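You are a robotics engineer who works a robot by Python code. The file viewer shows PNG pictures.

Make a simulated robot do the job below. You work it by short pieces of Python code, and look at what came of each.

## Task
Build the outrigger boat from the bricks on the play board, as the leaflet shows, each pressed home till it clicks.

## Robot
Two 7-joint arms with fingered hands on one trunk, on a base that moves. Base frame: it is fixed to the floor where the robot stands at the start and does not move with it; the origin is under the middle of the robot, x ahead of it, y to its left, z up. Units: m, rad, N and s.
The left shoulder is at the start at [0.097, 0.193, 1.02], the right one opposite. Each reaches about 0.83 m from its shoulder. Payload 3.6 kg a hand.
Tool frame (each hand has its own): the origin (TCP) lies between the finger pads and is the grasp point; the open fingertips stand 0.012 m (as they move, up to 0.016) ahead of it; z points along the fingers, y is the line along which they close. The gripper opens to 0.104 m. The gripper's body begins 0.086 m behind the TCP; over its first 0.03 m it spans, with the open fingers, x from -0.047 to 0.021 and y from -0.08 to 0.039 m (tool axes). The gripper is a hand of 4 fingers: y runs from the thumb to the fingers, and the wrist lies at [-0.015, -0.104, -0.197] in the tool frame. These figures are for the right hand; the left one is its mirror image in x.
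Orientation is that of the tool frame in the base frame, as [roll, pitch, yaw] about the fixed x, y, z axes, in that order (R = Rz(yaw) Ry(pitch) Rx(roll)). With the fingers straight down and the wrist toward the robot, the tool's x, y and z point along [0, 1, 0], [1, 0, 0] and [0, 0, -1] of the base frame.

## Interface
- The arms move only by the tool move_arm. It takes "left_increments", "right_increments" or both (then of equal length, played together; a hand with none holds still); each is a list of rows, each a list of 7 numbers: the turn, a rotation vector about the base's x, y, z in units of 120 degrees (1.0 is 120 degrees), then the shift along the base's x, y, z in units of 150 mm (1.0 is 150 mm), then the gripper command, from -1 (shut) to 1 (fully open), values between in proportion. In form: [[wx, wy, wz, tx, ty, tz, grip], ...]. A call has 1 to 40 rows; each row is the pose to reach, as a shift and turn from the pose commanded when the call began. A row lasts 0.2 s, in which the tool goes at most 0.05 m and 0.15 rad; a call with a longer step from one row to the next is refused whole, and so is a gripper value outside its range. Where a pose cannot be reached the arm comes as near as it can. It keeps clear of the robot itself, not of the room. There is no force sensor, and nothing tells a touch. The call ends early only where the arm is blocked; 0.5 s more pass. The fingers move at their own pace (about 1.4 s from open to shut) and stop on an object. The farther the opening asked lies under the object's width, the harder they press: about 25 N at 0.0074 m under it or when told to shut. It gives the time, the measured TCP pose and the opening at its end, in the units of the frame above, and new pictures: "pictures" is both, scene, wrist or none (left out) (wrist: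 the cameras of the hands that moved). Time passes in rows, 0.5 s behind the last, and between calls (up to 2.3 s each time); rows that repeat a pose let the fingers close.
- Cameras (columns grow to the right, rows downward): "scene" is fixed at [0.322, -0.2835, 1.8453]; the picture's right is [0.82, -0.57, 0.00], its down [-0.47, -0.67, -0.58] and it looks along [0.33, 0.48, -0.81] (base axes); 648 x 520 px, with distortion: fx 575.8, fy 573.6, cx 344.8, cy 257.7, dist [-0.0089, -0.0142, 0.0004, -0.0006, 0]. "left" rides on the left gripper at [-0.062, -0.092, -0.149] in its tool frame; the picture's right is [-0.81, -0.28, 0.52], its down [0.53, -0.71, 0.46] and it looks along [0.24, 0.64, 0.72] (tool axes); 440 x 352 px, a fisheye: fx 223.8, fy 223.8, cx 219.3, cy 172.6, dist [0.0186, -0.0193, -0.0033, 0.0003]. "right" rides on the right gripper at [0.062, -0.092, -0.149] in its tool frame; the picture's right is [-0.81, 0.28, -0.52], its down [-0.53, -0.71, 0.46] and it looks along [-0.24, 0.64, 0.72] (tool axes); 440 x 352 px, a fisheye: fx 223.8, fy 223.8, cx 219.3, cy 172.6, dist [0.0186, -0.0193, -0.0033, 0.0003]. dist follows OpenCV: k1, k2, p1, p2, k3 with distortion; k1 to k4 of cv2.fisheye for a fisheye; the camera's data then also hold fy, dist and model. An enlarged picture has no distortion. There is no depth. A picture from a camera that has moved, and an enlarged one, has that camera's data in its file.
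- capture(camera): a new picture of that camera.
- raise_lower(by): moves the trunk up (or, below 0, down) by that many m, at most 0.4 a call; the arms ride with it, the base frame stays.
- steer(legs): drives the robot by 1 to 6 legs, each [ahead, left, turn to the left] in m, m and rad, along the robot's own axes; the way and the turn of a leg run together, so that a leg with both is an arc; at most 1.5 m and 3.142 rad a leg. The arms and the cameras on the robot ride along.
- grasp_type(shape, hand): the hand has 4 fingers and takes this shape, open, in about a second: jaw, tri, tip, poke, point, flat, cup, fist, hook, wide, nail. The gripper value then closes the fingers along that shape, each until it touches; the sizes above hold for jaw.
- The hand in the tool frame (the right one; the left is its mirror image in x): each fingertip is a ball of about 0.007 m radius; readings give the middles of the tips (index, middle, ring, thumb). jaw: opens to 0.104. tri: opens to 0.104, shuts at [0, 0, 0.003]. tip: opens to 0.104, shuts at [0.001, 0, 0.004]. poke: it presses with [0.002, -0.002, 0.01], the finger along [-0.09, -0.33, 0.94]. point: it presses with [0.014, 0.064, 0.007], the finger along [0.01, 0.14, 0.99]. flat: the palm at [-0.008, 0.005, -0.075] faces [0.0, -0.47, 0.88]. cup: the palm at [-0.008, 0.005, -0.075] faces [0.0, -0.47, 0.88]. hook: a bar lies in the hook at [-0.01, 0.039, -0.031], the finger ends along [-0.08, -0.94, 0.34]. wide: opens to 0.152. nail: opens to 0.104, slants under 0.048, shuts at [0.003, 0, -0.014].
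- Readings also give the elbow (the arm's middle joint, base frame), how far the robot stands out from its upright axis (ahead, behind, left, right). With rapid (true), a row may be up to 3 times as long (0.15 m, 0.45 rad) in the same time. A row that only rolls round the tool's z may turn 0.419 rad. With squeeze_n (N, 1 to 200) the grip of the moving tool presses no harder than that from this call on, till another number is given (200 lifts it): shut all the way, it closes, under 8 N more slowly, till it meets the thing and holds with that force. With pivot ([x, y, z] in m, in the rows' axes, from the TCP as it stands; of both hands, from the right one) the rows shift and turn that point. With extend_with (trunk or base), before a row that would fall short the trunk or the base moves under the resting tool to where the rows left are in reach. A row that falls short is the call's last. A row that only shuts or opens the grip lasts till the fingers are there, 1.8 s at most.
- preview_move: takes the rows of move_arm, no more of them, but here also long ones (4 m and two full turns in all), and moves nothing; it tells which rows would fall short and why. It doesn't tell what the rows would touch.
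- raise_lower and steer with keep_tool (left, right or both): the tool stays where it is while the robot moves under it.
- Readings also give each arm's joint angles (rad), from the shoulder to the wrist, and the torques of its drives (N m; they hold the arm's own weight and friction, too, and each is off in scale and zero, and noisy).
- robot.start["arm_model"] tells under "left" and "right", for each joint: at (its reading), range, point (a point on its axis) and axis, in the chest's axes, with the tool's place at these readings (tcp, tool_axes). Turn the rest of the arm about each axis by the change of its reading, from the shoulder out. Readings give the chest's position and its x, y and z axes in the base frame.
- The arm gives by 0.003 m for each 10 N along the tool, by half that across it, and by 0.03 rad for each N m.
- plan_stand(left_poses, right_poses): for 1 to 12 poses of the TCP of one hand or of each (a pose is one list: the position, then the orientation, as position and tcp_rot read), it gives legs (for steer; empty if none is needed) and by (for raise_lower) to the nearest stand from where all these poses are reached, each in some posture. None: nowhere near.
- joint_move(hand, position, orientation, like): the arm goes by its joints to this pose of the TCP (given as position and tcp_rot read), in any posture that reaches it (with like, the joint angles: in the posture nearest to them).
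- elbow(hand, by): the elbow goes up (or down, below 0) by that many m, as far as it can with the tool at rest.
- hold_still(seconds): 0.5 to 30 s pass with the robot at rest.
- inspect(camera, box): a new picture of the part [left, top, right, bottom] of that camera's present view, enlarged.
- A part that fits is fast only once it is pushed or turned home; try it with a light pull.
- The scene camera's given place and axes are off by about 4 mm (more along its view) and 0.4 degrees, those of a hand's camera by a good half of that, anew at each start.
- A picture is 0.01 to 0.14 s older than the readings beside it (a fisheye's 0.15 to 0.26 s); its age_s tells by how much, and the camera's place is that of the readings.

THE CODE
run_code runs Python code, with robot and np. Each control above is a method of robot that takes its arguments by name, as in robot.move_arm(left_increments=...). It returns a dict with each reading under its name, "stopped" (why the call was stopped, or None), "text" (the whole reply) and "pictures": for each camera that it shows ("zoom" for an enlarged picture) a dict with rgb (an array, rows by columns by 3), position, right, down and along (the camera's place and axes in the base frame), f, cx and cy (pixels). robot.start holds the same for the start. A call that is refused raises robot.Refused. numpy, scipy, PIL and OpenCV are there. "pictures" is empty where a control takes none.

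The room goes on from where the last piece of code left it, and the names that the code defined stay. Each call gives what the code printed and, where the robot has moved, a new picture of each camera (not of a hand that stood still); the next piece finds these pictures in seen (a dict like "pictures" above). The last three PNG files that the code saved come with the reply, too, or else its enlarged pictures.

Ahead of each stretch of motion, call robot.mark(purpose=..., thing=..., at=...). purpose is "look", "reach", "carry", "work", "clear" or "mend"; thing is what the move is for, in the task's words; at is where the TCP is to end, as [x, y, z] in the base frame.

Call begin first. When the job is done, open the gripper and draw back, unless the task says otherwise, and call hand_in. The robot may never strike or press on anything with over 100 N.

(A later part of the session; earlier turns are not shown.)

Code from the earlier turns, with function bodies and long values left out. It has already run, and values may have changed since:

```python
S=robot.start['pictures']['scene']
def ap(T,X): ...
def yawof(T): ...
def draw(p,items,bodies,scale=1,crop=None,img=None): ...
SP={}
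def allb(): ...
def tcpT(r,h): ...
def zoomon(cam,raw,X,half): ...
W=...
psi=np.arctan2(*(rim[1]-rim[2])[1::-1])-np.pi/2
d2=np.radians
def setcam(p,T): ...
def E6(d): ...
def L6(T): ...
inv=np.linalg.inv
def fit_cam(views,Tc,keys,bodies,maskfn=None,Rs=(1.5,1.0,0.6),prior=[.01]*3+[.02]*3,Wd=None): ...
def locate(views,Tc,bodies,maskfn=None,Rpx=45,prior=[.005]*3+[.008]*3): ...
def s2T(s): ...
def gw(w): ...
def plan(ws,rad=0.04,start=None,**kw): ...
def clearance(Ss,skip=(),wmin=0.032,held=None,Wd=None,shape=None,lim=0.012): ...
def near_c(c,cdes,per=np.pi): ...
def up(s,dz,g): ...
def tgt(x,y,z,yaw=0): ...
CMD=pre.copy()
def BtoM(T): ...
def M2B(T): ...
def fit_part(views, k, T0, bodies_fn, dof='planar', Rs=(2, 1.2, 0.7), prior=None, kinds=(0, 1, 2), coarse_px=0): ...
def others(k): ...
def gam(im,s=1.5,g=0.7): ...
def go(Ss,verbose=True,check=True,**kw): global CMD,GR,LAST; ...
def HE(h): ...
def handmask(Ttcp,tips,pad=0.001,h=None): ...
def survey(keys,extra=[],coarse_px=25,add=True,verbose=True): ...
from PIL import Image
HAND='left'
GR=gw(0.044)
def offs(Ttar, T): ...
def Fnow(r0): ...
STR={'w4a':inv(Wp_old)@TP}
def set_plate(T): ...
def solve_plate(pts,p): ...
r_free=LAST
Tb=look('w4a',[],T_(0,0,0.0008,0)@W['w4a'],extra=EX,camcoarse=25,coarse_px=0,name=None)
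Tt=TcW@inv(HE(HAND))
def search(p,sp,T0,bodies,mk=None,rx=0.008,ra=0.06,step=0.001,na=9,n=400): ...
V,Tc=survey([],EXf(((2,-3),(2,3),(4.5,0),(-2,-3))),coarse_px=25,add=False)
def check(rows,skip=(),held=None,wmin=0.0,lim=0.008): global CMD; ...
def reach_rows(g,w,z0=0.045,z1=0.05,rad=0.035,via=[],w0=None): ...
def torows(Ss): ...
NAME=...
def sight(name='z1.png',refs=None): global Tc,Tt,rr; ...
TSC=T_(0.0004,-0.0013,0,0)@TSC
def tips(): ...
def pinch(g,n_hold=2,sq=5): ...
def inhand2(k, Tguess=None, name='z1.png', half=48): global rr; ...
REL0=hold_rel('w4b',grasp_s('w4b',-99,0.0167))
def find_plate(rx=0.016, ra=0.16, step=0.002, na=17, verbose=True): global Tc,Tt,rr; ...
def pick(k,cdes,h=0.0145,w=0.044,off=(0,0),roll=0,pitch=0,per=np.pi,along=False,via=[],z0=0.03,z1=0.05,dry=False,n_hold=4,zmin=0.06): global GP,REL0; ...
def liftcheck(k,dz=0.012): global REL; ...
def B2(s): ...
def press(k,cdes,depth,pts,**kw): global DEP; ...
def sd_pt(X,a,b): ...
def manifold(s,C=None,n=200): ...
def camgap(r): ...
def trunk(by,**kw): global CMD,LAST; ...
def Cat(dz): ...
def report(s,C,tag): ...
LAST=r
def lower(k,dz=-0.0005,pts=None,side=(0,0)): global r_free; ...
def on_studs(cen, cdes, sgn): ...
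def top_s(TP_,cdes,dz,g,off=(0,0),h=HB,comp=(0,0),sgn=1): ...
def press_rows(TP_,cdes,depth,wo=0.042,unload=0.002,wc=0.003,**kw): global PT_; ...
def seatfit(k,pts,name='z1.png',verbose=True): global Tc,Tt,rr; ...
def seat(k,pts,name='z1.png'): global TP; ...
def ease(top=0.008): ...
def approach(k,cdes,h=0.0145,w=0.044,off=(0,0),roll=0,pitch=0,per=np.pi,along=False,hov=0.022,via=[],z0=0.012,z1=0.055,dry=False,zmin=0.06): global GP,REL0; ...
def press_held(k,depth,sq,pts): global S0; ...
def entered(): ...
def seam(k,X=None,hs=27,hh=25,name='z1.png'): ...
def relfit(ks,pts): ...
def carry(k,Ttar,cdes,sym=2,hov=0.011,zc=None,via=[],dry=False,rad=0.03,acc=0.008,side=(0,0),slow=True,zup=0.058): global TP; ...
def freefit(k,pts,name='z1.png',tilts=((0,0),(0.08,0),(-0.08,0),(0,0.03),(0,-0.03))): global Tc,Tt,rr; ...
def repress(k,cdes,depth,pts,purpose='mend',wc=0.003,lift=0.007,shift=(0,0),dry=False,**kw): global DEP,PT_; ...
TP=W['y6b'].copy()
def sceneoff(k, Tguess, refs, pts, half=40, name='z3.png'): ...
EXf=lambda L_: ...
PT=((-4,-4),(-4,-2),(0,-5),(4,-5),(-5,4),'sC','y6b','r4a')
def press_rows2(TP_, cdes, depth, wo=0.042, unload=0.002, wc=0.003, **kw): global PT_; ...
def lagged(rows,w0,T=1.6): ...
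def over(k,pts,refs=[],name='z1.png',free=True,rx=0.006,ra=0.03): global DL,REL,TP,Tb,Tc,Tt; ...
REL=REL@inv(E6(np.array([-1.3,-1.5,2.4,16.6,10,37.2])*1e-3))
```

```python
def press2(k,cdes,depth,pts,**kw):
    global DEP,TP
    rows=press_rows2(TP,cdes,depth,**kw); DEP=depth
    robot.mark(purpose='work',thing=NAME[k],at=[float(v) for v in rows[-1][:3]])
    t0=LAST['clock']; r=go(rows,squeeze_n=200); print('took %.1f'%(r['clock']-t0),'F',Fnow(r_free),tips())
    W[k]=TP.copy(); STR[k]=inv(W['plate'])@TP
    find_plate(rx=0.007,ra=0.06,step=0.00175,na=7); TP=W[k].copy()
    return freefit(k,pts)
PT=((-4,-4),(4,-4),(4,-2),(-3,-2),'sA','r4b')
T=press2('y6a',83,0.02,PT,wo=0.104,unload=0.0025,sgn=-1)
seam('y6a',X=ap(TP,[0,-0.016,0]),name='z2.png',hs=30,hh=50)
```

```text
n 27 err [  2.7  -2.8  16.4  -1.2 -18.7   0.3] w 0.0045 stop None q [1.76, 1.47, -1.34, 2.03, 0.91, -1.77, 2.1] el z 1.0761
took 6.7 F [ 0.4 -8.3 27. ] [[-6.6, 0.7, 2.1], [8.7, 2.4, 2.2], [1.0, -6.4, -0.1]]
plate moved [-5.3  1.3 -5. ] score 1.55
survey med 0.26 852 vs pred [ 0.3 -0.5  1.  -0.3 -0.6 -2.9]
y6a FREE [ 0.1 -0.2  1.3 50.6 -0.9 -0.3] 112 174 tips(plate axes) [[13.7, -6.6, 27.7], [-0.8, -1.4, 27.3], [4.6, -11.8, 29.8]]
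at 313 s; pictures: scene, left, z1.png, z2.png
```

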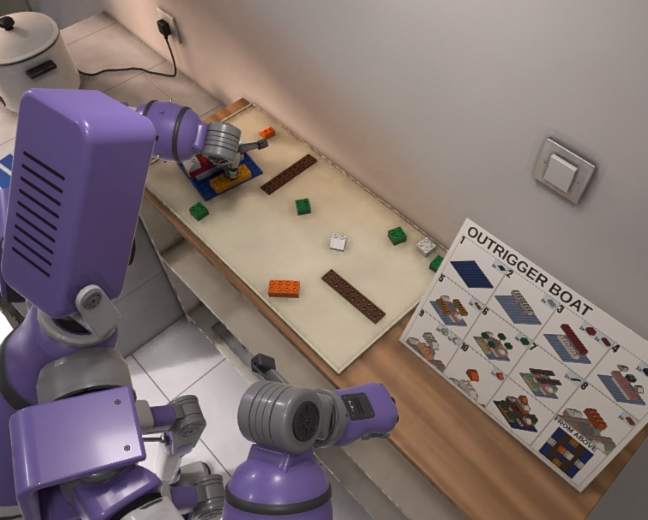

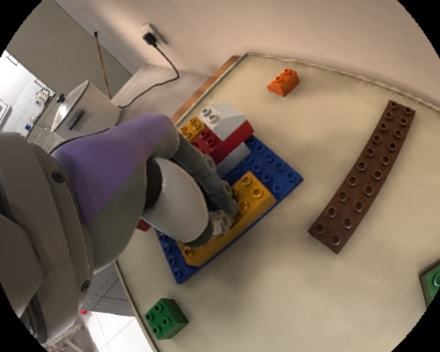

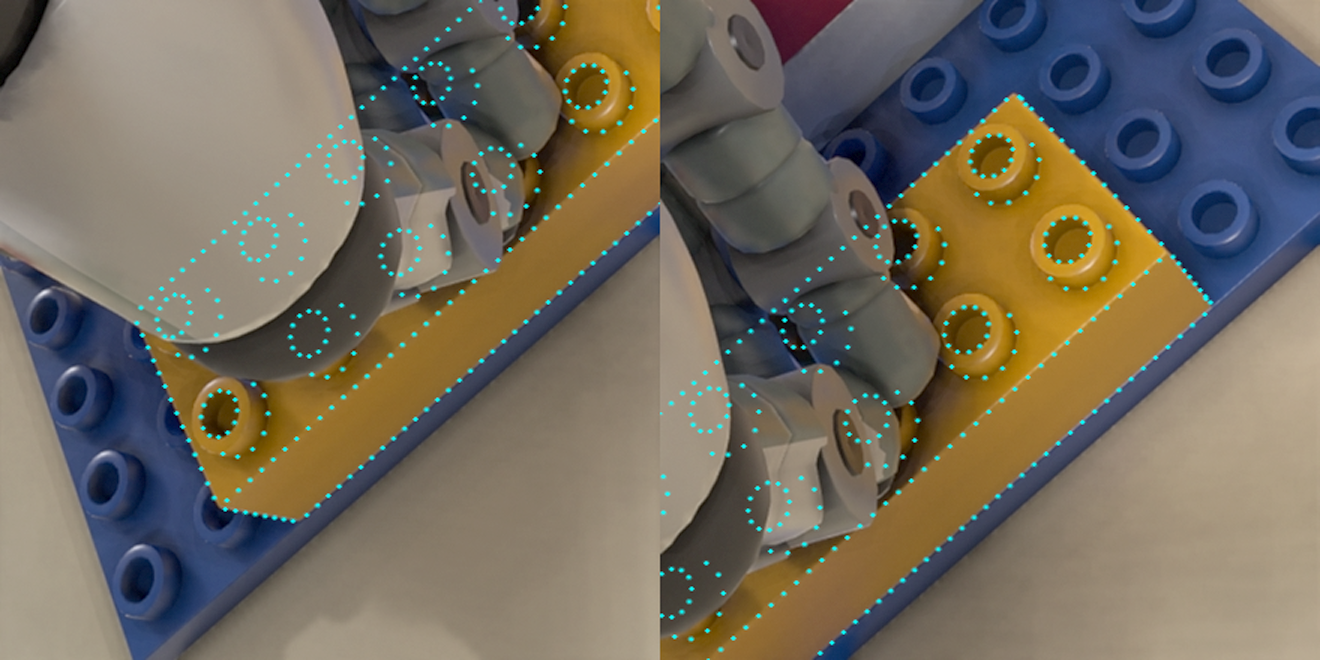

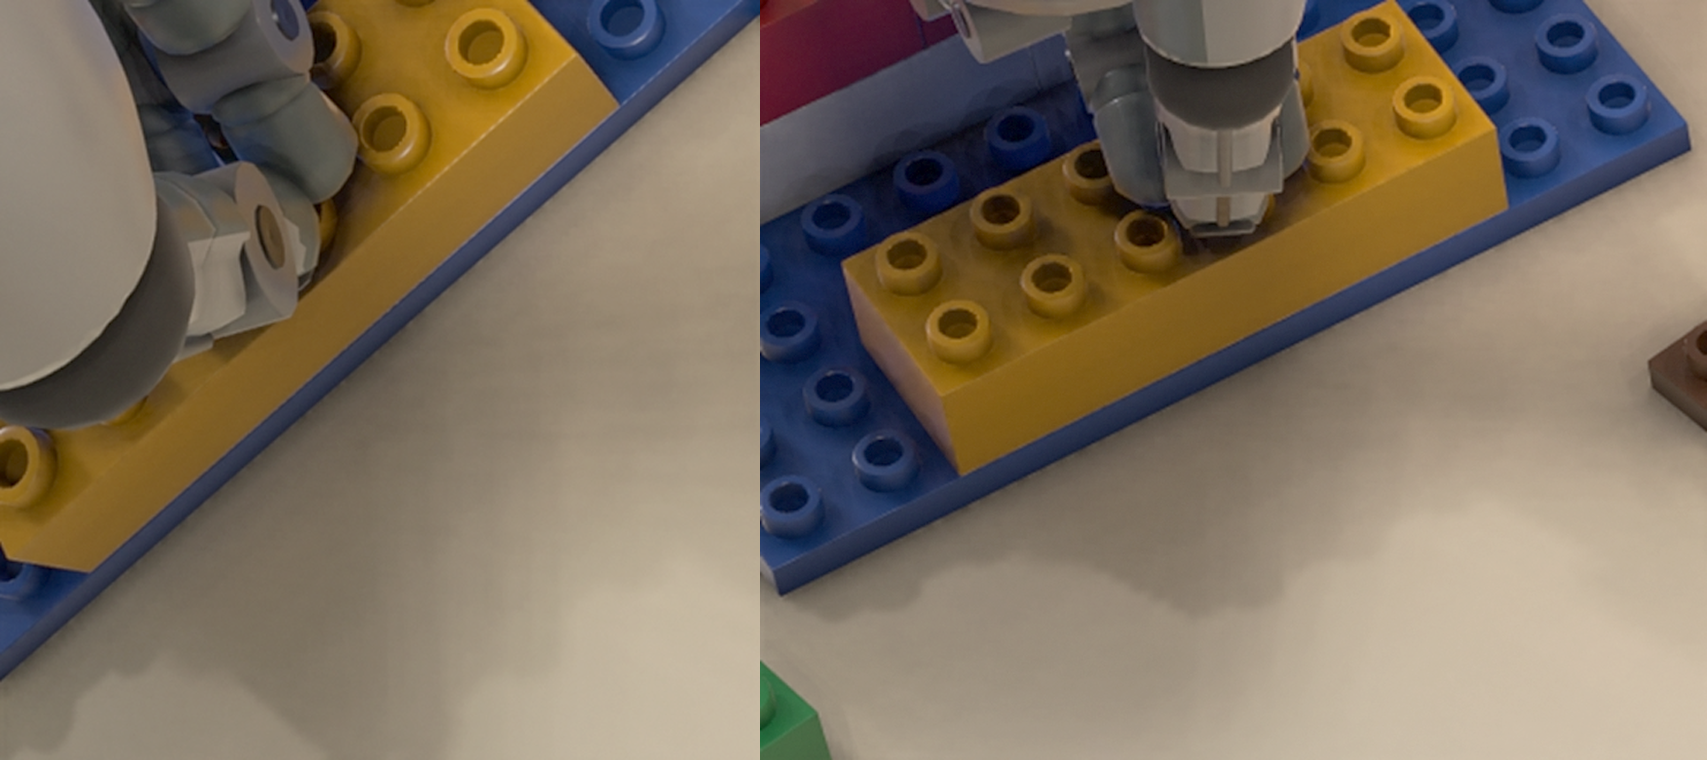

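```python
ey=np.r_[W['plate'][:3,1],0,0,0,0]
rows=[PT_(z,GR)-ey*d for z,d in((-0.016,0.001),(-0.012,0.0025),(-0.008,0.004),(-0.004,0.005),(0.0,0.0055),(0.004,0.0055),(0.008,0.0045),(0.009,0.004),(0.009,0.004),(0.009,0.004))]
robot.mark(purpose='mend',thing=NAME['y6a'],at=[float(v) for v in rows[-1][:3]])
go(rows); print(tips()); find_plate(rx=0.008,ra=0.09,step=0.002,na=9); TP=W['y6a'].copy()
T=freefit('y6a',PT); DL=inv(M2B(Tt))@s2T(CMD); print((L6(DL)*1e3).round(1))
```

```text
n 10 err [ 1.4  0.1  0.3  0.8 -2.7  1.3] w 0.0041 stop None q [1.78, 1.47, -1.31, 2.05, 0.93, -1.82, 2.08] el z 1.0815
[[-8.1, 8.7, 4.0], [8.7, 7.2, 4.5], [0.8, -10.5, 3.5]]
plate moved [-0.5  0.  -5. ] score 1.46
survey med 0.27 898 vs pred [ 0.4 -0.5  0.6 -0.9 -1.8 -2.1]
y6a FREE [ 0.1 -0.3  1.4 50.5 -1.5 -0.7] 148 228 tips(plate axes) [[16.0, 0.1, 38.8], [-0.7, 2.5, 38.3], [2.9, -16.5, 39.3]]
[ 0.8 -0.1 -0.3  2.3  4.   1.6]
at 315 s; pictures: scene, left, z2.png, z1.png
```

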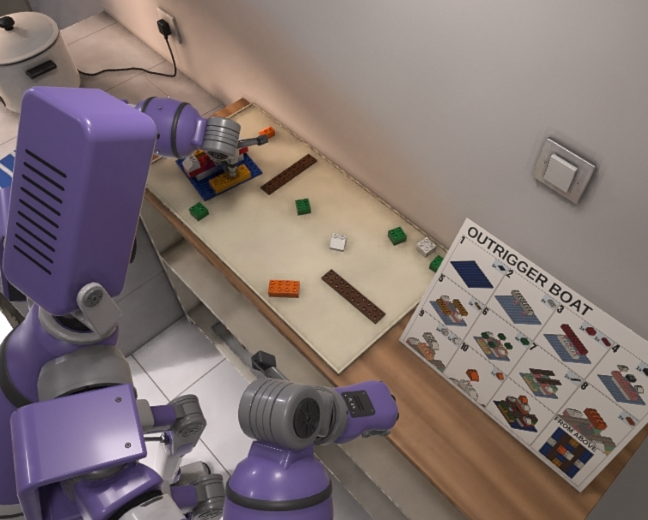

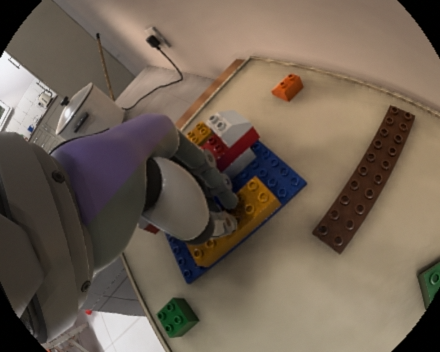

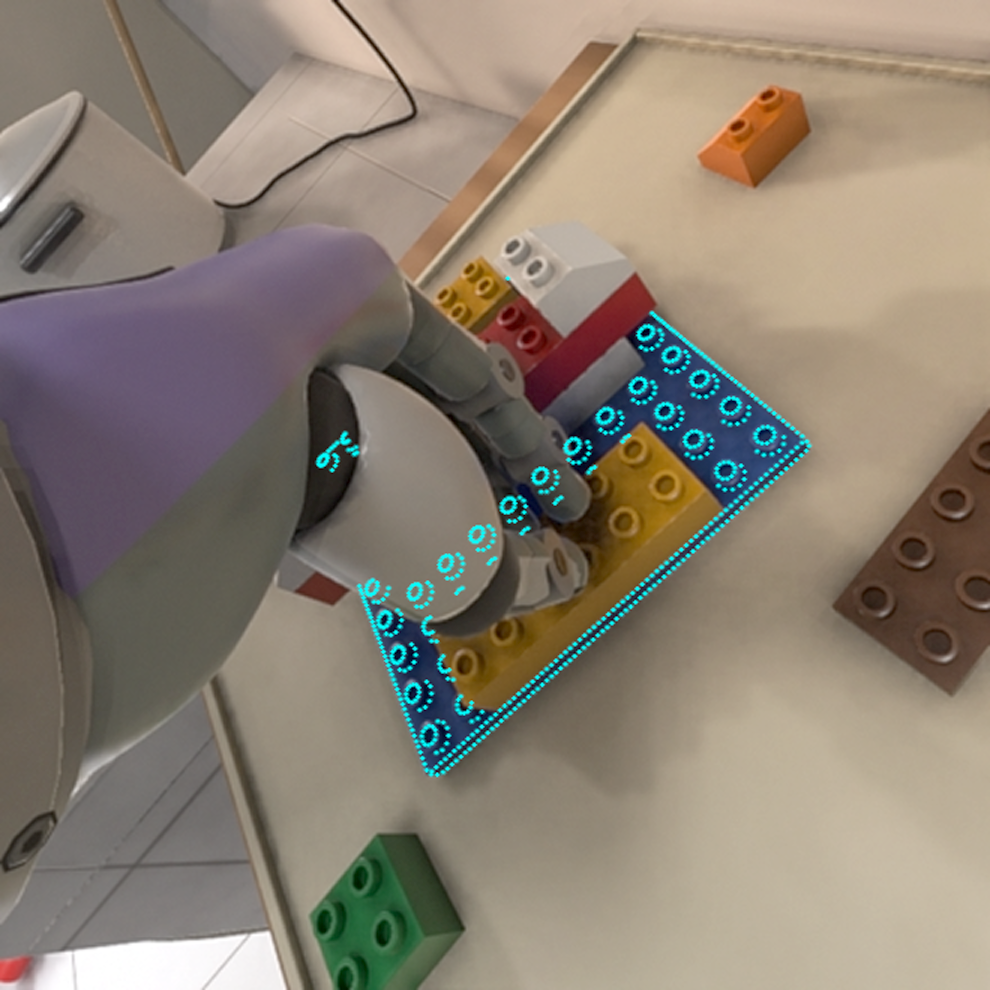

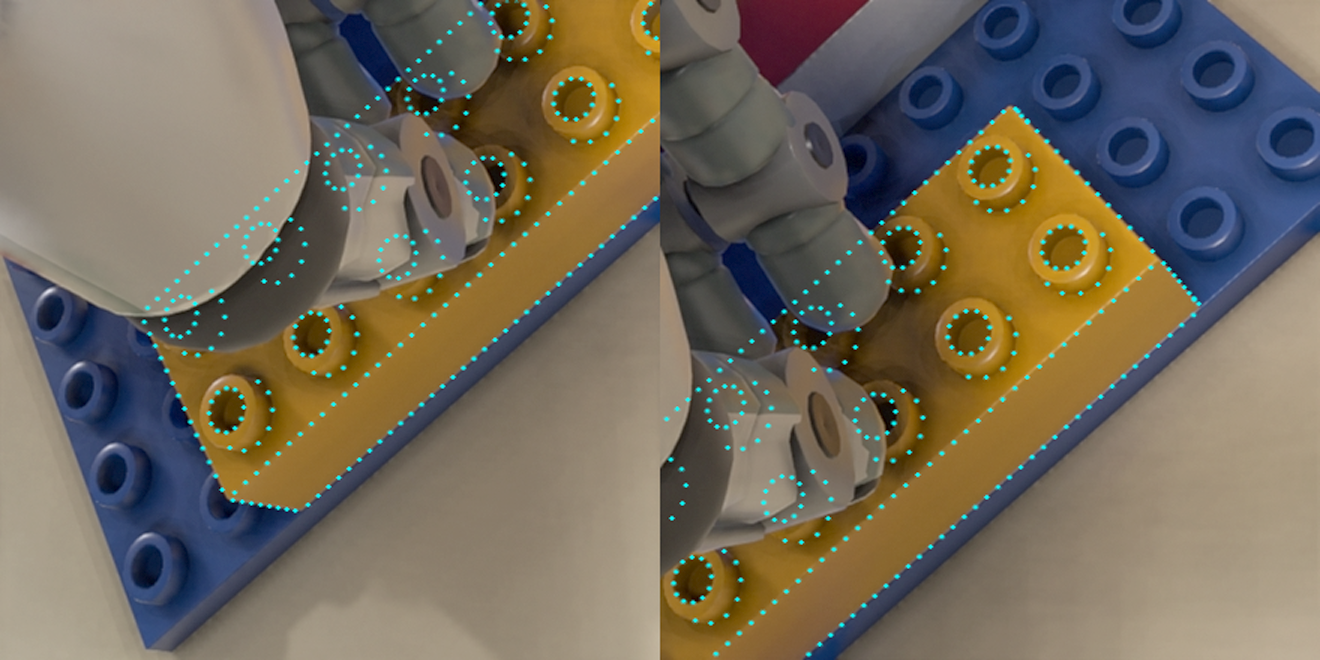

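```python
def toppress(k,cdes,depth,purpose='work',wc=0.003,lift=0.007,shift=(0,0),dry=False,**kw):
    global PT_,DEP
    gc=gw(wc); sv=np.r_[W['plate'][:3,:3]@[shift[0],shift[1],0],0,0,0,0]
    tab={z:top_s(TP,cdes,z,gc,**kw) for z in(0.02,-0.001,-0.03)}
    def t(dz,g):
        a,b=(0.02,-0.001) if dz>-0.001 else(-0.001,-0.03); o=tab[a]+(tab[b]-tab[a])*(dz-a)/(b-a); o[6]=g; return o+sv
    rows=list(plan([t(lift,gc)],v0=0.006,v1=0.004,acc=0.015)); z=0.003
    for r_ in rows: r_[6]=gc
    while z>-depth+0.002: rows.append(t(z,gc)); z-=0.0035 if z>0 else 0.0055
    rows+=[t(-depth,gc)]*4
    print(check(rows,skip=[k,'plate'],lim=0.008))
    if dry: return rows
    PT_=t; DEP=depth
    robot.mark(purpose=purpose,thing=NAME[k],at=[float(v) for v in rows[-1][:3]])
    r=go(rows,squeeze_n=200); print('F',Fnow(r_free),tips())
r_free=LAST
toppress('y6a',83,0.02,purpose='mend',sgn=-1,shift=(0,0.0),comp=(0,0.002))
find_plate(rx=0.007,ra=0.06,step=0.00175,na=7); TP=W['y6a'].copy(); T=freefit('y6a',PT)
```

```text
(11, {'r4a': 6.8, 'r2': 4.1, 'k2': 1.1}, 'every row is in reach')
n 11 err [  0.4  -0.2  21.9   3.5 -21.9  -7.8] w 0.0 stop None q [1.74, 1.51, -1.32, 2.07, 0.91, -1.76, 2.09] el z 1.0833
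F [-3.  -2.2 43. ] [[-8.5, 6.8, 4.2], [8.7, 7.2, 4.5], [0.7, -7.8, 3.3]]
plate moved [-1.3 -1.2  0. ] score 1.46
survey med 0.29 917 vs pred [ 0.7  0.1  1.3  1.6 -2.7 -2.4]
y6a FREE [  0.1  -0.1   0.3 -15.5   2.3   0.9] 155 274 tips(plate axes) [[7.8, 6.7, 30.9], [-8.8, 11.2, 30.3], [-4.6, -5.2, 31.5]]
at 318 s; pictures: scene, left, z2.png, z1.png
```

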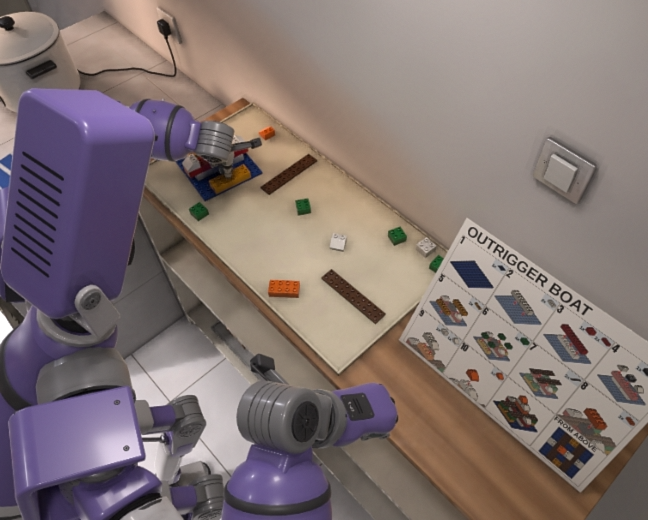

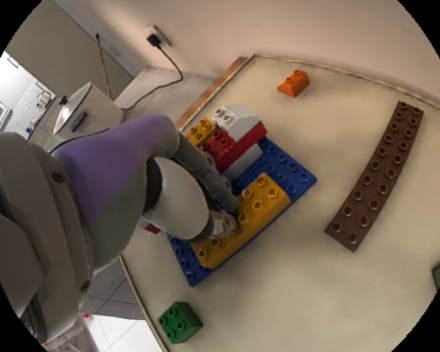

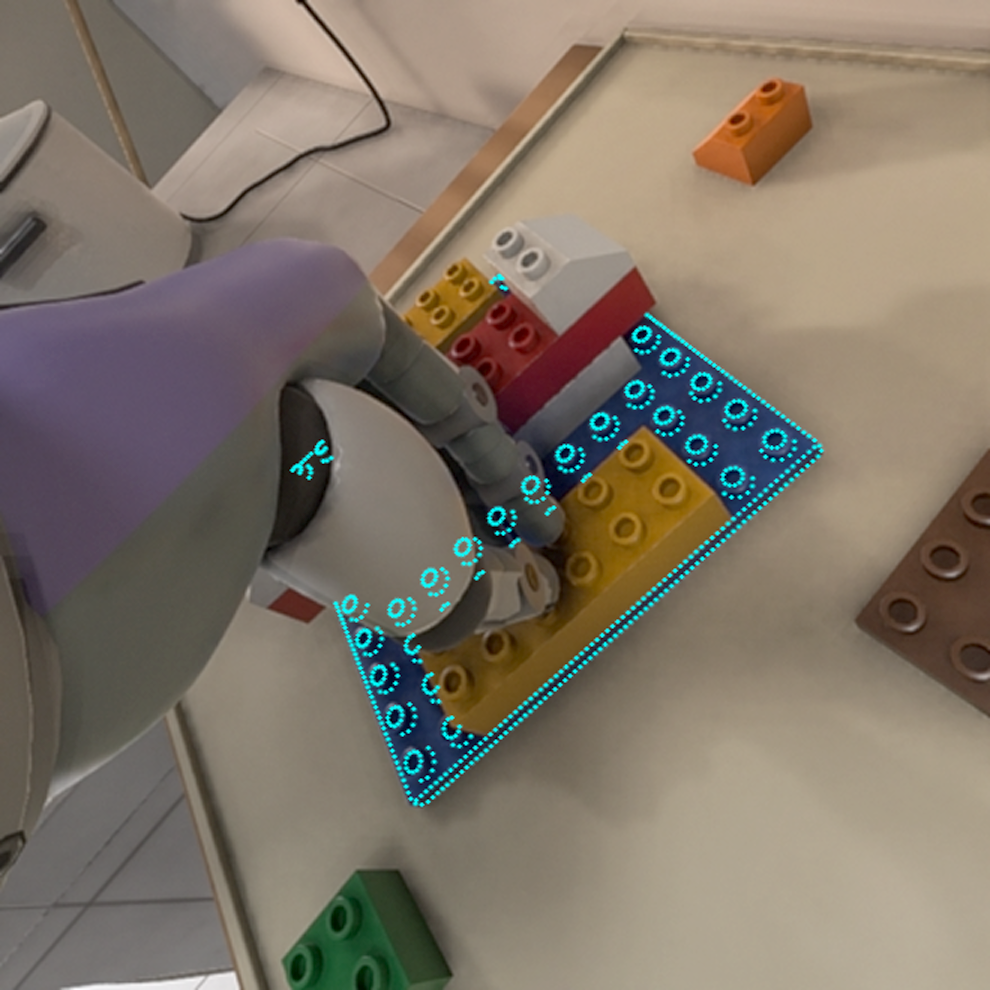

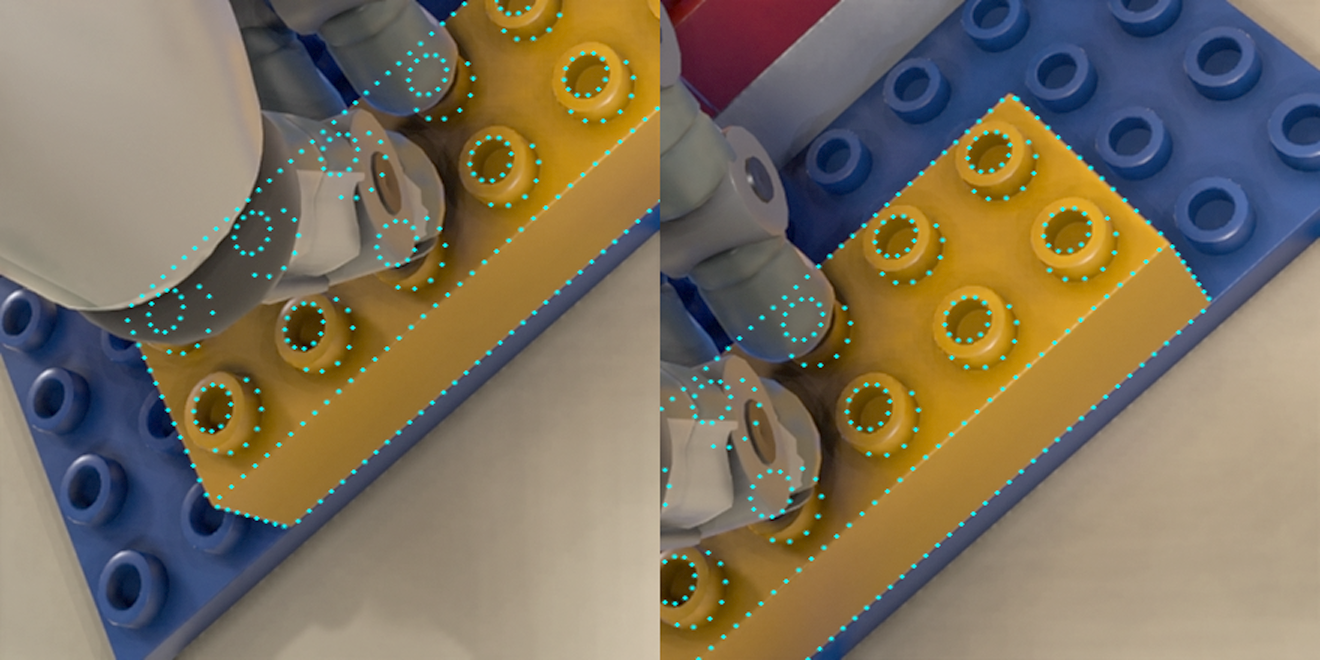

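```python
ease(); TP=W['y6a'].copy(); T=freefit('y6a',PT,name=None); seam('y6a',X=ap(TP,[0,-0.016,0]),name='z2.png',hs=30,hh=50)
for x,y in((2,-4),(-2,-4),(2,4),(-2,4)):
    for c in(83,-7,-97):
        T=tgt(x,y,1); s=np.r_[ap(T,[0,0,0.0125]),near_c(yawof(T),psi+d2(c),np.pi/2),0,0,gw(0.042)]
        print(x,y,c,clearance([s],skip=['plate','y6a','y6b'],wmin=0.0,lim=0.012))
for k,cs in(('g_a',(91,1,-89)),('g_b',(59,-31)),('g_c',(72,-18,-108)),('g_d',(96,6,-84))):
    for c in cs:
        print(k,end=' ')
        pick(k,c,per=np.pi/2,z0=0.03,dry=True)
```

```text
n 7 err [-0.6 -0.2  1.  -1.5 -0.9  1.4] w 0.0033 stop None q [1.74, 1.51, -1.29, 2.08, 0.93, -1.8, 2.06] el z 1.0825
[[-9.4, 8.6, 3.8], [8.7, 9.0, 4.7], [0.0, -10.1, 3.3]]
plate moved [1.  1.5 2.5] score 1.46
plate [[0.7401 0.6144]] -8.2
survey med 0.28 913 vs pred [ 1.  -0.3  2.  -0.  -3.9 -3.6]
y6a FREE [ 0.1 -0.1  0.5  2.9  0.7 -1. ] 190 269 tips(plate axes) [[7.4, 5.7, 37.7], [-10.0, 10.5, 36.9], [-6.3, -10.1, 38.3]]
2 -4 83 {'r4b': 0.0, 'r2': 2.0, 'k2': -2.0, 'sA': 1.7}
2 -4 -7 {}
2 -4 -97 {'r4b': 5.8, 'k2': 7.9, 'sA': 7.0}
-2 -4 83 {'r4a': 0.0, 'r2': 5.0, 'k2': 1.7, 'sC': -2.0}
-2 -4 -7 {}
-2 -4 -97 {'r4a': 5.8, 'k2': 7.0, 'sC': 7.9}
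2 4 83 {'r4b': 5.8, 'k2': 7.0, 'sA': 7.9}
2 4 -7 {}
2 4 -97 {'r4b': 0.0, 'r2': 5.0, 'k2': 1.7, 'sA': -2.0}
-2 4 83 {'r4a': 5.8, 'k2': 7.9, 'sC': 7.0}
-2 4 -7 {}
-2 4 -97 {'r4a': 0.0, 'r2': 2.0, 'k2': -2.0, 'sC': 1.7}
g_a c 91 9 {} left hand would fall short: row 6 (row 6: joint 1, 6 at its end (1 is at the shoulder); short by 0.023 m and 0.087 rad; another posture of the arm reaches the last pose; with extend_with the robot looks for a place from which the rows are in reach)
g_a c 1 14 {} left hand would fall short: row 10, 11, 12, 13 (row 10: joint 4 at its end (1 is at the shoulder); short by 0.008 m and 0.052 rad; another posture of the arm reaches the last pose; with extend_with the robot looks for a place from which the rows are in reach)
g_a c -89 25 {} every row is in reach
g_b c 59 10 {} every row is in reach
g_b c -31 18 {} every row is in reach
g_c c 72 15 {'wall': -6.2} left hand would fall short: row 12, 13, 14, 15, 16 (row 12: the arm is stretched; short by 0.009 m and 0.0 rad; the last pose is in reach with the trunk moved by -0.15 m; with extend_with the robot looks for a place from which the rows are in reach)
g_c c -18 17 {'wall': -5.9} every row is in reach
g_c c -108 28 {'wall': -49.8} left hand would fall short: row 24, 25, 26, 27, 28, 29 (row 24: the arm is stretched; short by 0.005 m and 0.035 rad; the last pose is in reach with the trunk moved by -0.2 m; with extend_with the robot looks for a place from which the rows are in reach)
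g_d c 96 18 {'wall': -55.0, 'w2': -5.0} left hand would fall short: row 12, 13, 14, 15, 16, 17, 18, 19 (row 12: the arm is stretched; short by 0.033 m and 0.035 rad; no clear posture reaches the last pose from here; it does with the base 0.2 m ahead and 0.0 to the left and the trunk moved by -0.15; with extend_with the robot looks for a place from which the rows are in reach)
g_d c 6 18 {'wall': -11.6} every row is in reach
g_d c -84 25 {'wall': -16.1, 'w2': -2.8} left hand would fall short: row 22, 23, 24, 25, 26 (row 22: the arm is stretched; short by 0.022 m and 0.105 rad; no clear posture reaches the last pose from here; it does with the base 0.1 m ahead and 0.0 to the left; with extend_with the robot looks for a place from which the rows are in reach)
at 319 s; pictures: scene, left, z2.png
```

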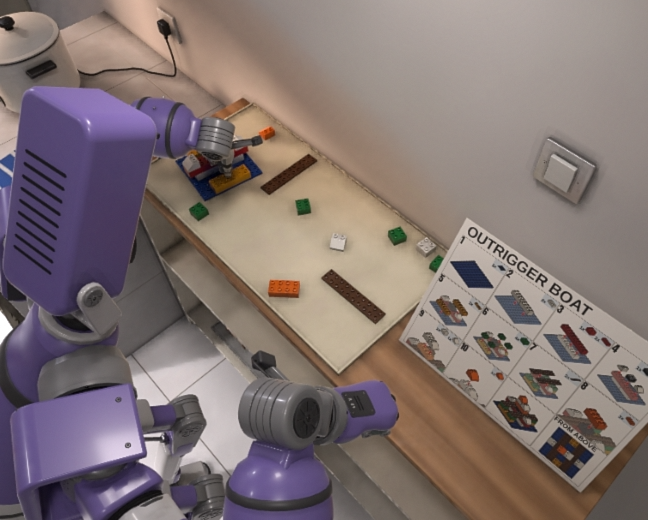

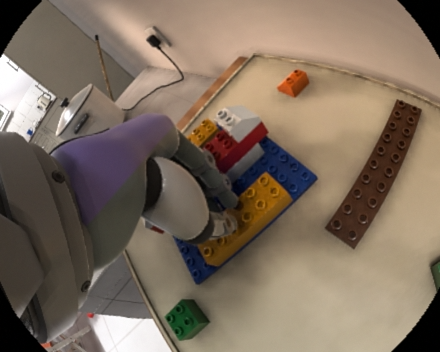

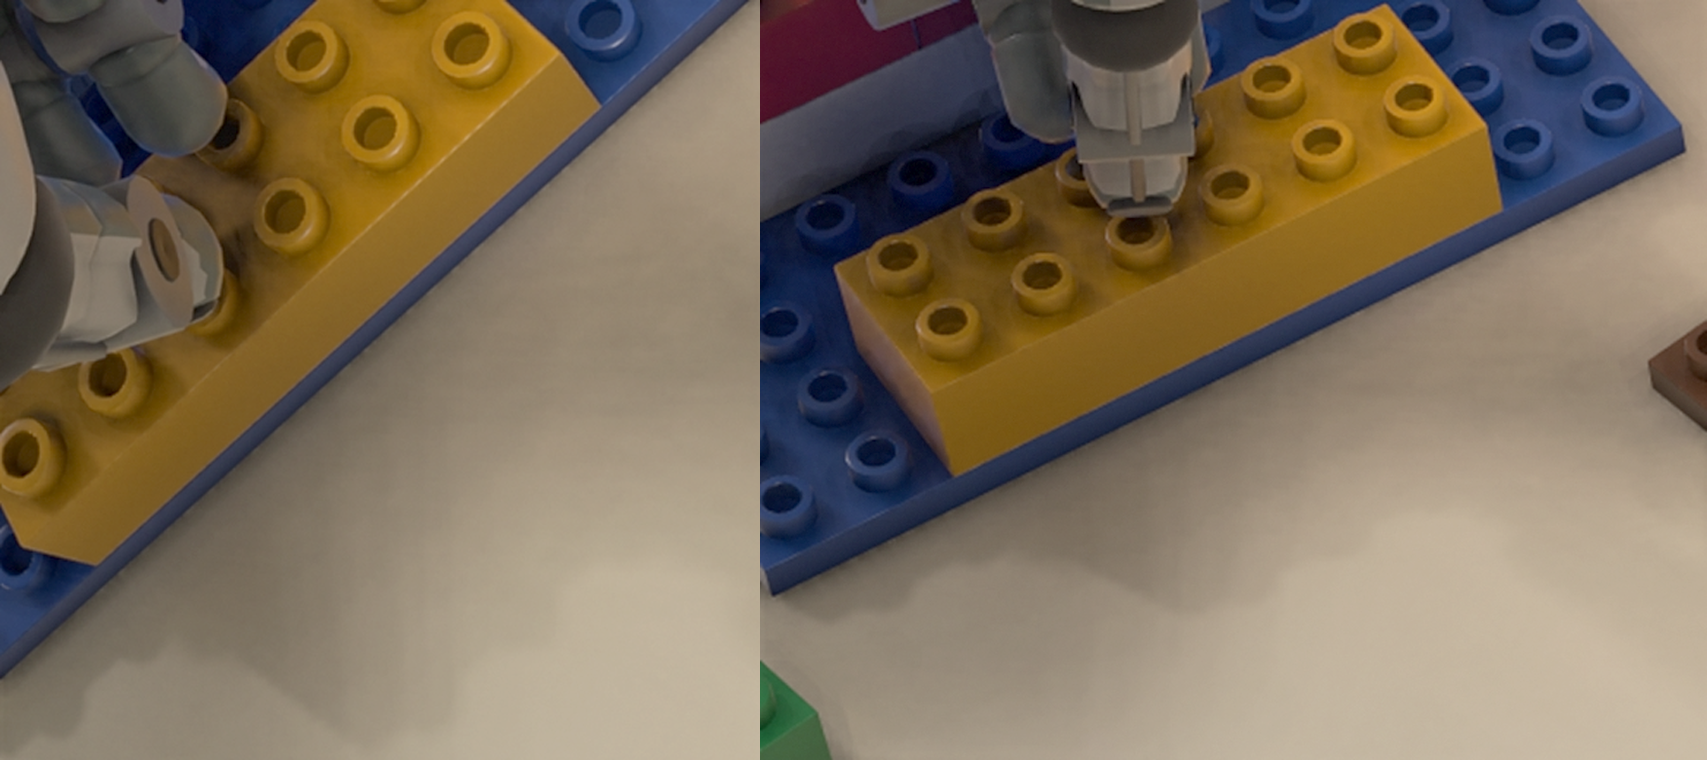

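```python
for x in(2,-2):
    Wd=dict(W); Wd['g_a']=tgt(-x,4,1); T=tgt(x,4,1)
    print(x,[clearance([np.r_[ap(T,[0,0,0.0125]),near_c(yawof(T),psi+d2(-7),np.pi/2),0,0,gw(w)]],skip=['plate','y6a','y6b'],wmin=0.0,lim=0.012,Wd=Wd) for w in(0.028,0.042)])
for k,c,rolls in(('g_c',-108,(0.3,0.45,0.55)),('g_c',72,(-0.15,-0.3)),('g_d',-84,(0.2,0.3,0.45))):
    for ro in rolls:
        print(k,ro,end=' '); approach(k,c,per=np.pi/2,z0=0.03,roll=ro,w=0.040,dry=True)
```

```text
2 [{'g_a': 9.2}, {'g_a': 5.8}]
-2 [{'g_a': 4.7}, {'g_a': 0.0}]
g_c 0.3 c -108 31 {'g_c': 3.7} every row is in reach
g_c 0.45 c -108 32 {'g_c': 3.7} every row is in reach
g_c 0.55 c -108 32 {'g_c': 3.7} every row is in reach
g_c -0.15 c 72 19 {'g_c': 3.8} every row is in reach
g_c -0.3 c 72 19 {'g_c': 3.8} every row is in reach
g_d 0.2 c -84 28 {'w2': -0.9, 'g_d': 3.7} left hand would fall short: row 23, 24, 25, 26, 27 (row 23: the arm is stretched; short by 0.008 m and 0.017 rad; the last pose is in reach with the trunk moved by -0.05 m; with extend_with the robot looks for a place from which the rows are in reach)
g_d 0.3 c -84 29 {'w2': -0.7, 'g_d': 3.7} every row is in reach
g_d 0.45 c -84 29 {'w2': -0.4, 'g_d': 3.7} every row is in reach
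at 319 s; pictures: scene
```

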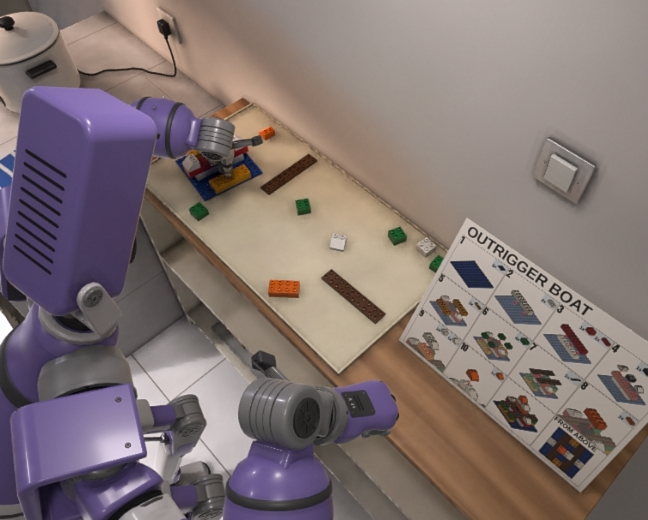

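```python
def held_ok(tol=0.004):
    d=L6(inv(REL0)@REL); return np.abs(d[:3]).max()<tol and np.abs(d[3:]).max()<0.09 and LAST['left_width']>0.018
pick('g_b',59,per=np.pi/2,z0=0.02)
REL=inhand2('g_b',REL0)
if held_ok(0.0045):
    carry('g_b',tgt(-2,4,1),-7,sym=4,zup=0.075,zc=0.105)
    PT=((-3,-2),(-4,-4),(-4,2),(0,2),'sC','y6a','k2')
    over('g_b',PT)
```

```text
c 59 10 {} every row is in reach
n 16 err [ 1.4 -0.   0.9 -0.2  1.1 -1.5] w 0.0299 stop None q [1.94, 0.91, -1.53, 1.73, 0.91, -1.86, 2.17] el z 1.0526
took 4.2 tips [[-9.4, 21.0, 4.3], [8.6, 20.5, 3.6], [-1.0, -21.9, 2.7]]
g_b in hand vs guess [ -0.6   0.2   2.9  -4.3 -15.6  -4.6] med 0.19 78 84 tips [[10.1, 20.8, 10.3], [-7.9, 20.2, 11.3], [1.9, -22.2, 11.8]] z -0.9
c -8 tilt [16. -4.] 21 {'y6b': 7.6} every row is in reach
n 21 err [ 1.5 -0.2 -0.2  4.3  1.4 -0.1] w 0.0299 stop None q [2.13, 2.02, -1.68, 1.78, 1.55, -0.79, -0.02] el z 1.0931
g_b in hand vs guess [-0.1  0.2 -0.3 -2.1  2.5 -0.9] med 0.17 75 83 tips [[10.1, 20.6, 10.7], [-7.9, 20.0, 11.6], [1.9, -22.4, 12.1]] z 35.2
plate moved [ 0.  -1.5 -5. ] score 1.31
survey med 0.34 1539 vs pred [ 0.2 -0.8  0.2 -0.5 -0.3  0.5]
OFF [-0.2  0.6 10.   4.3 -1.   5.2]
at 328 s; pictures: scene, left, z1.png, z2.png
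```

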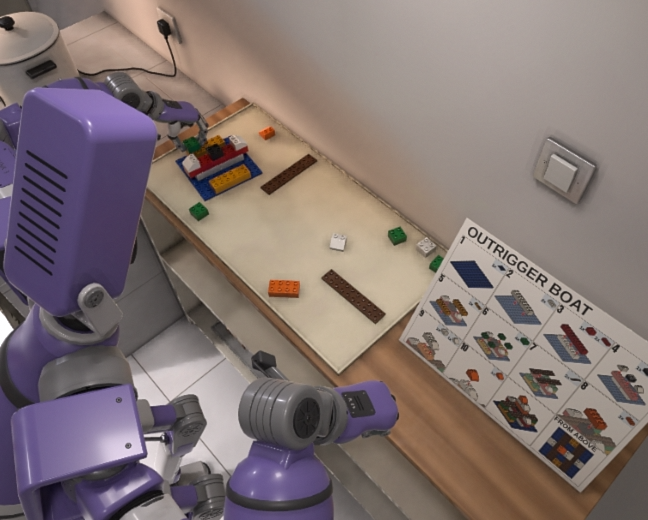

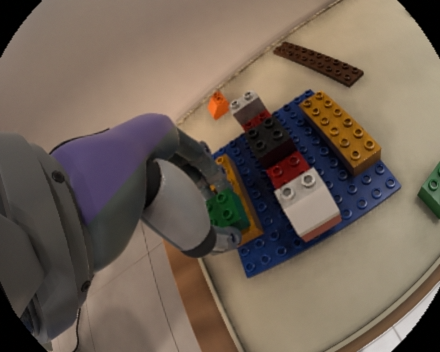

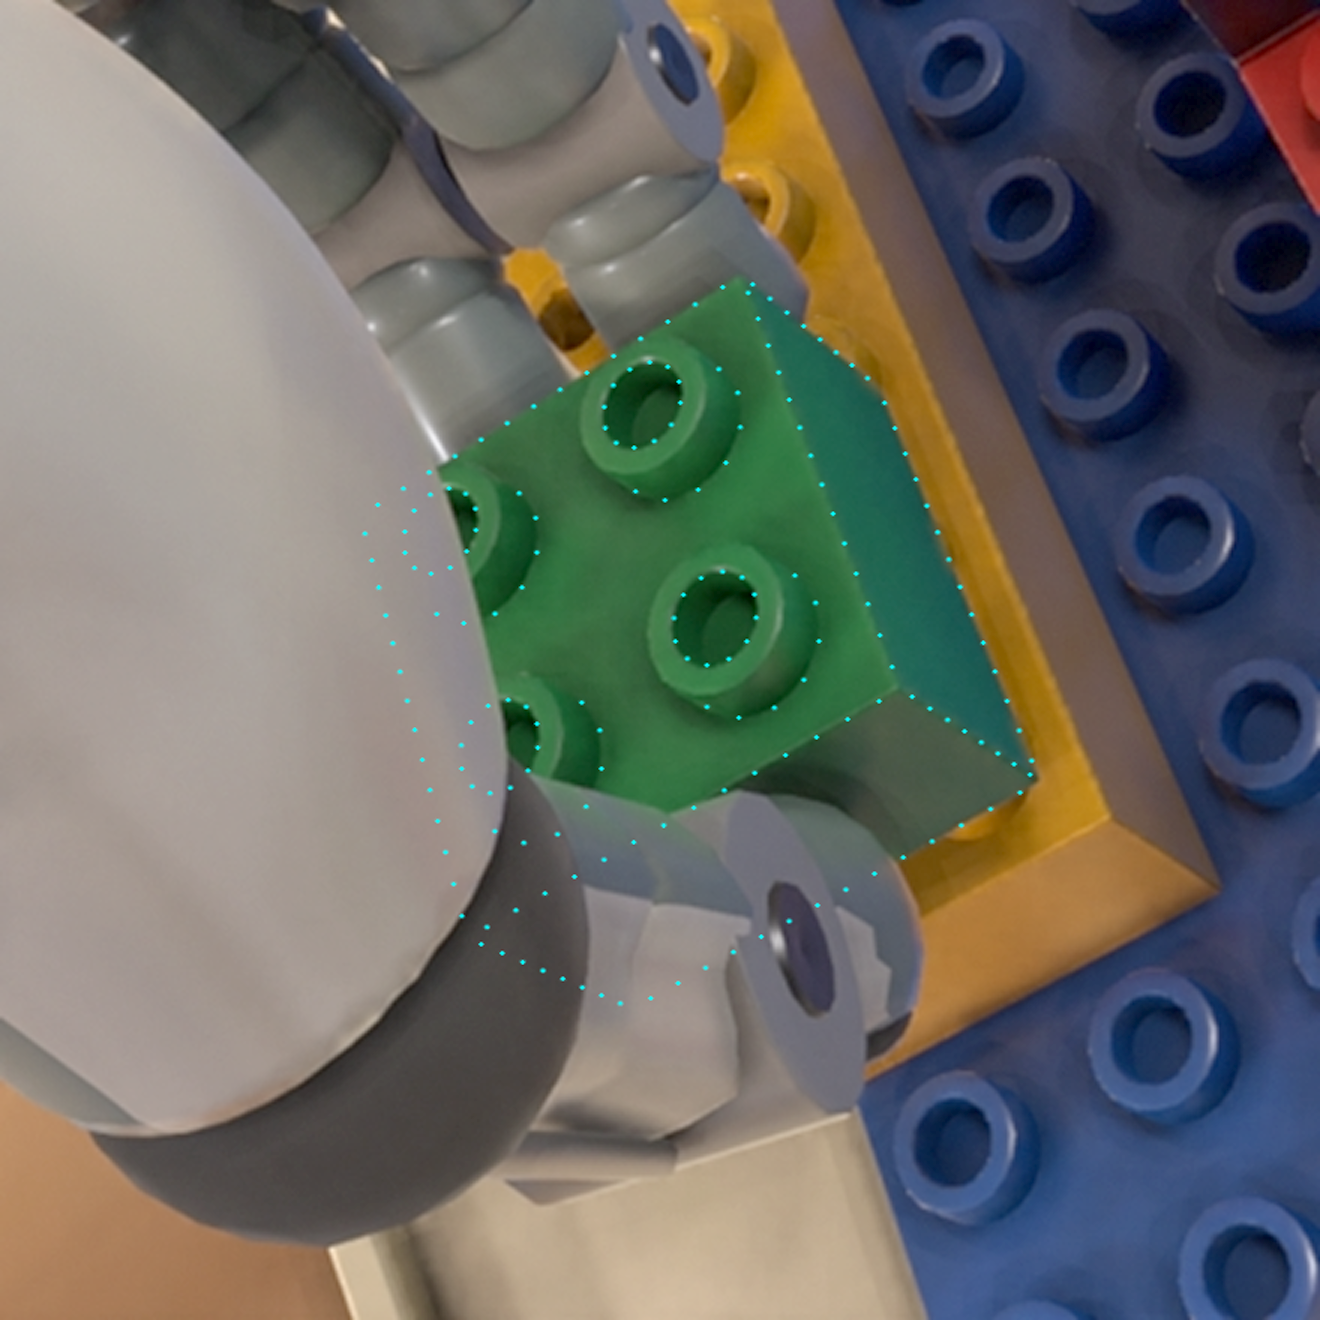

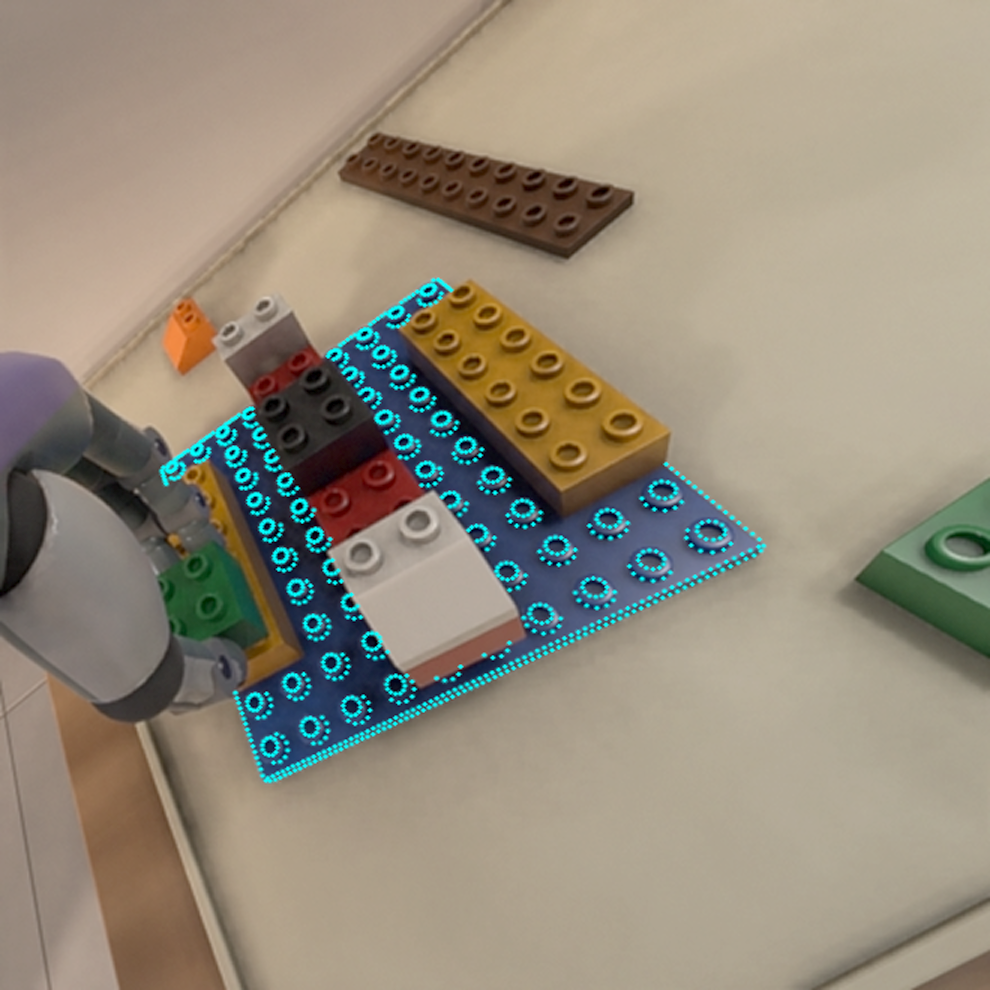

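```python
def press_rows2(TP_,cdes,depth,wo=0.042,unload=0.002,wc=0.003,**kw):
    # let go, rise, then turn while the fingers close, and press
    global PT_
    gc=gw(wc); tab={z:top_s(TP_,cdes,z,gc,**kw) for z in(0.02,-0.001,-0.03)}
    def t(dz,g):
        a,b=(0.02,-0.001) if dz>-0.001 else(-0.001,-0.03); o=tab[a]+(tab[b]-tab[a])*(dz-a)/(b-a); o[6]=g; return o
    PT_=t; top=t(0.009,gc); go_=gw(wo)
    c0=up(CMD,unload,-1); c1=up(c0,0,go_); H=top[2]-c1[2]
    rows=[c0,c1,up(c1,H*.25,go_),up(c1,H*.7,go_),up(c1,H,go_)]; s0=up(c1,H,gc)
    n=max(int(np.ceil(np.linalg.norm(top[3:6]-s0[3:6])/0.14*1.45)),int(np.ceil(wo/0.104*8))+1,int(np.linalg.norm(top[:3]-s0[:3])/0.012)+1)
    for i in range(1,n+1):
        f=i/n; f=f*f*(3-2*f)*0.8+0.2*f; rows.append(s0+(top-s0)*f)
    rows.append(t(0.005,gc)); z=0.001
    while z>-depth+0.002: rows.append(t(z,gc)); z-=0.005
    return rows+[t(-depth,gc)]*4
lower('g_b',dz=0.0,pts=PT)
if entered():
    T=press2('g_b',-7,0.0115,PT,unload=0.002,sgn=1)
```

```text
n 7 err [ 0.9  1.   2.2  1.5 -0.4 -1.1] w 0.0296 stop None q [2.12, 2.01, -1.7, 1.76, 1.57, -0.77, -0.04] el z 1.0909
F [ 0.6 -0.7  1.9] [[-9.4, 21.0, 4.3], [8.6, 20.5, 3.6], [-1.0, -21.9, 2.7]]
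g_b in hand vs guess [ 0.  -0.4  1.  -2.8  9.8  4.6] med 0.17 82 87 tips [[10.0, 20.9, 9.9], [-8.0, 20.4, 10.6], [1.7, -22.0, 11.1]] z 29.5
survey med 0.31 1489 vs pred [ 0.8 -0.2  1.1  1.3 -0.7  1. ]
OFF [0.2 0.2 3.2 7.2 4.2 1.2]
along the view [-0.   0.1  3.6]
n 18 err [-0.5 -0.8  9.   0.1  4.7 -5.5] w 0.0043 stop None q [2.07, 2.02, -1.63, 1.86, 1.35, -0.83, 0.37] el z 1.0987
took 4.9 F [-4.2 -1.7 17.6] [[-7.7, 1.9, 2.4], [9.1, 5.9, 1.7], [0.0, -6.5, 1.5]]
plate moved [3.  2.7 5. ] score 1.36
survey med 0.36 1462 vs pred [-0.3  1.2  0.3  1.2 -1.9 -2.1]
g_b FREE [ 0.3  0.5 -0.2 12.   2.4  9.9] 46 54 tips(plate axes) [[-0.2, -10.8, 29.2], [0.0, 6.4, 29.9], [-10.1, -5.2, 30.0]]
at 334 s; pictures: scene, left, z2.png, z1.png
```

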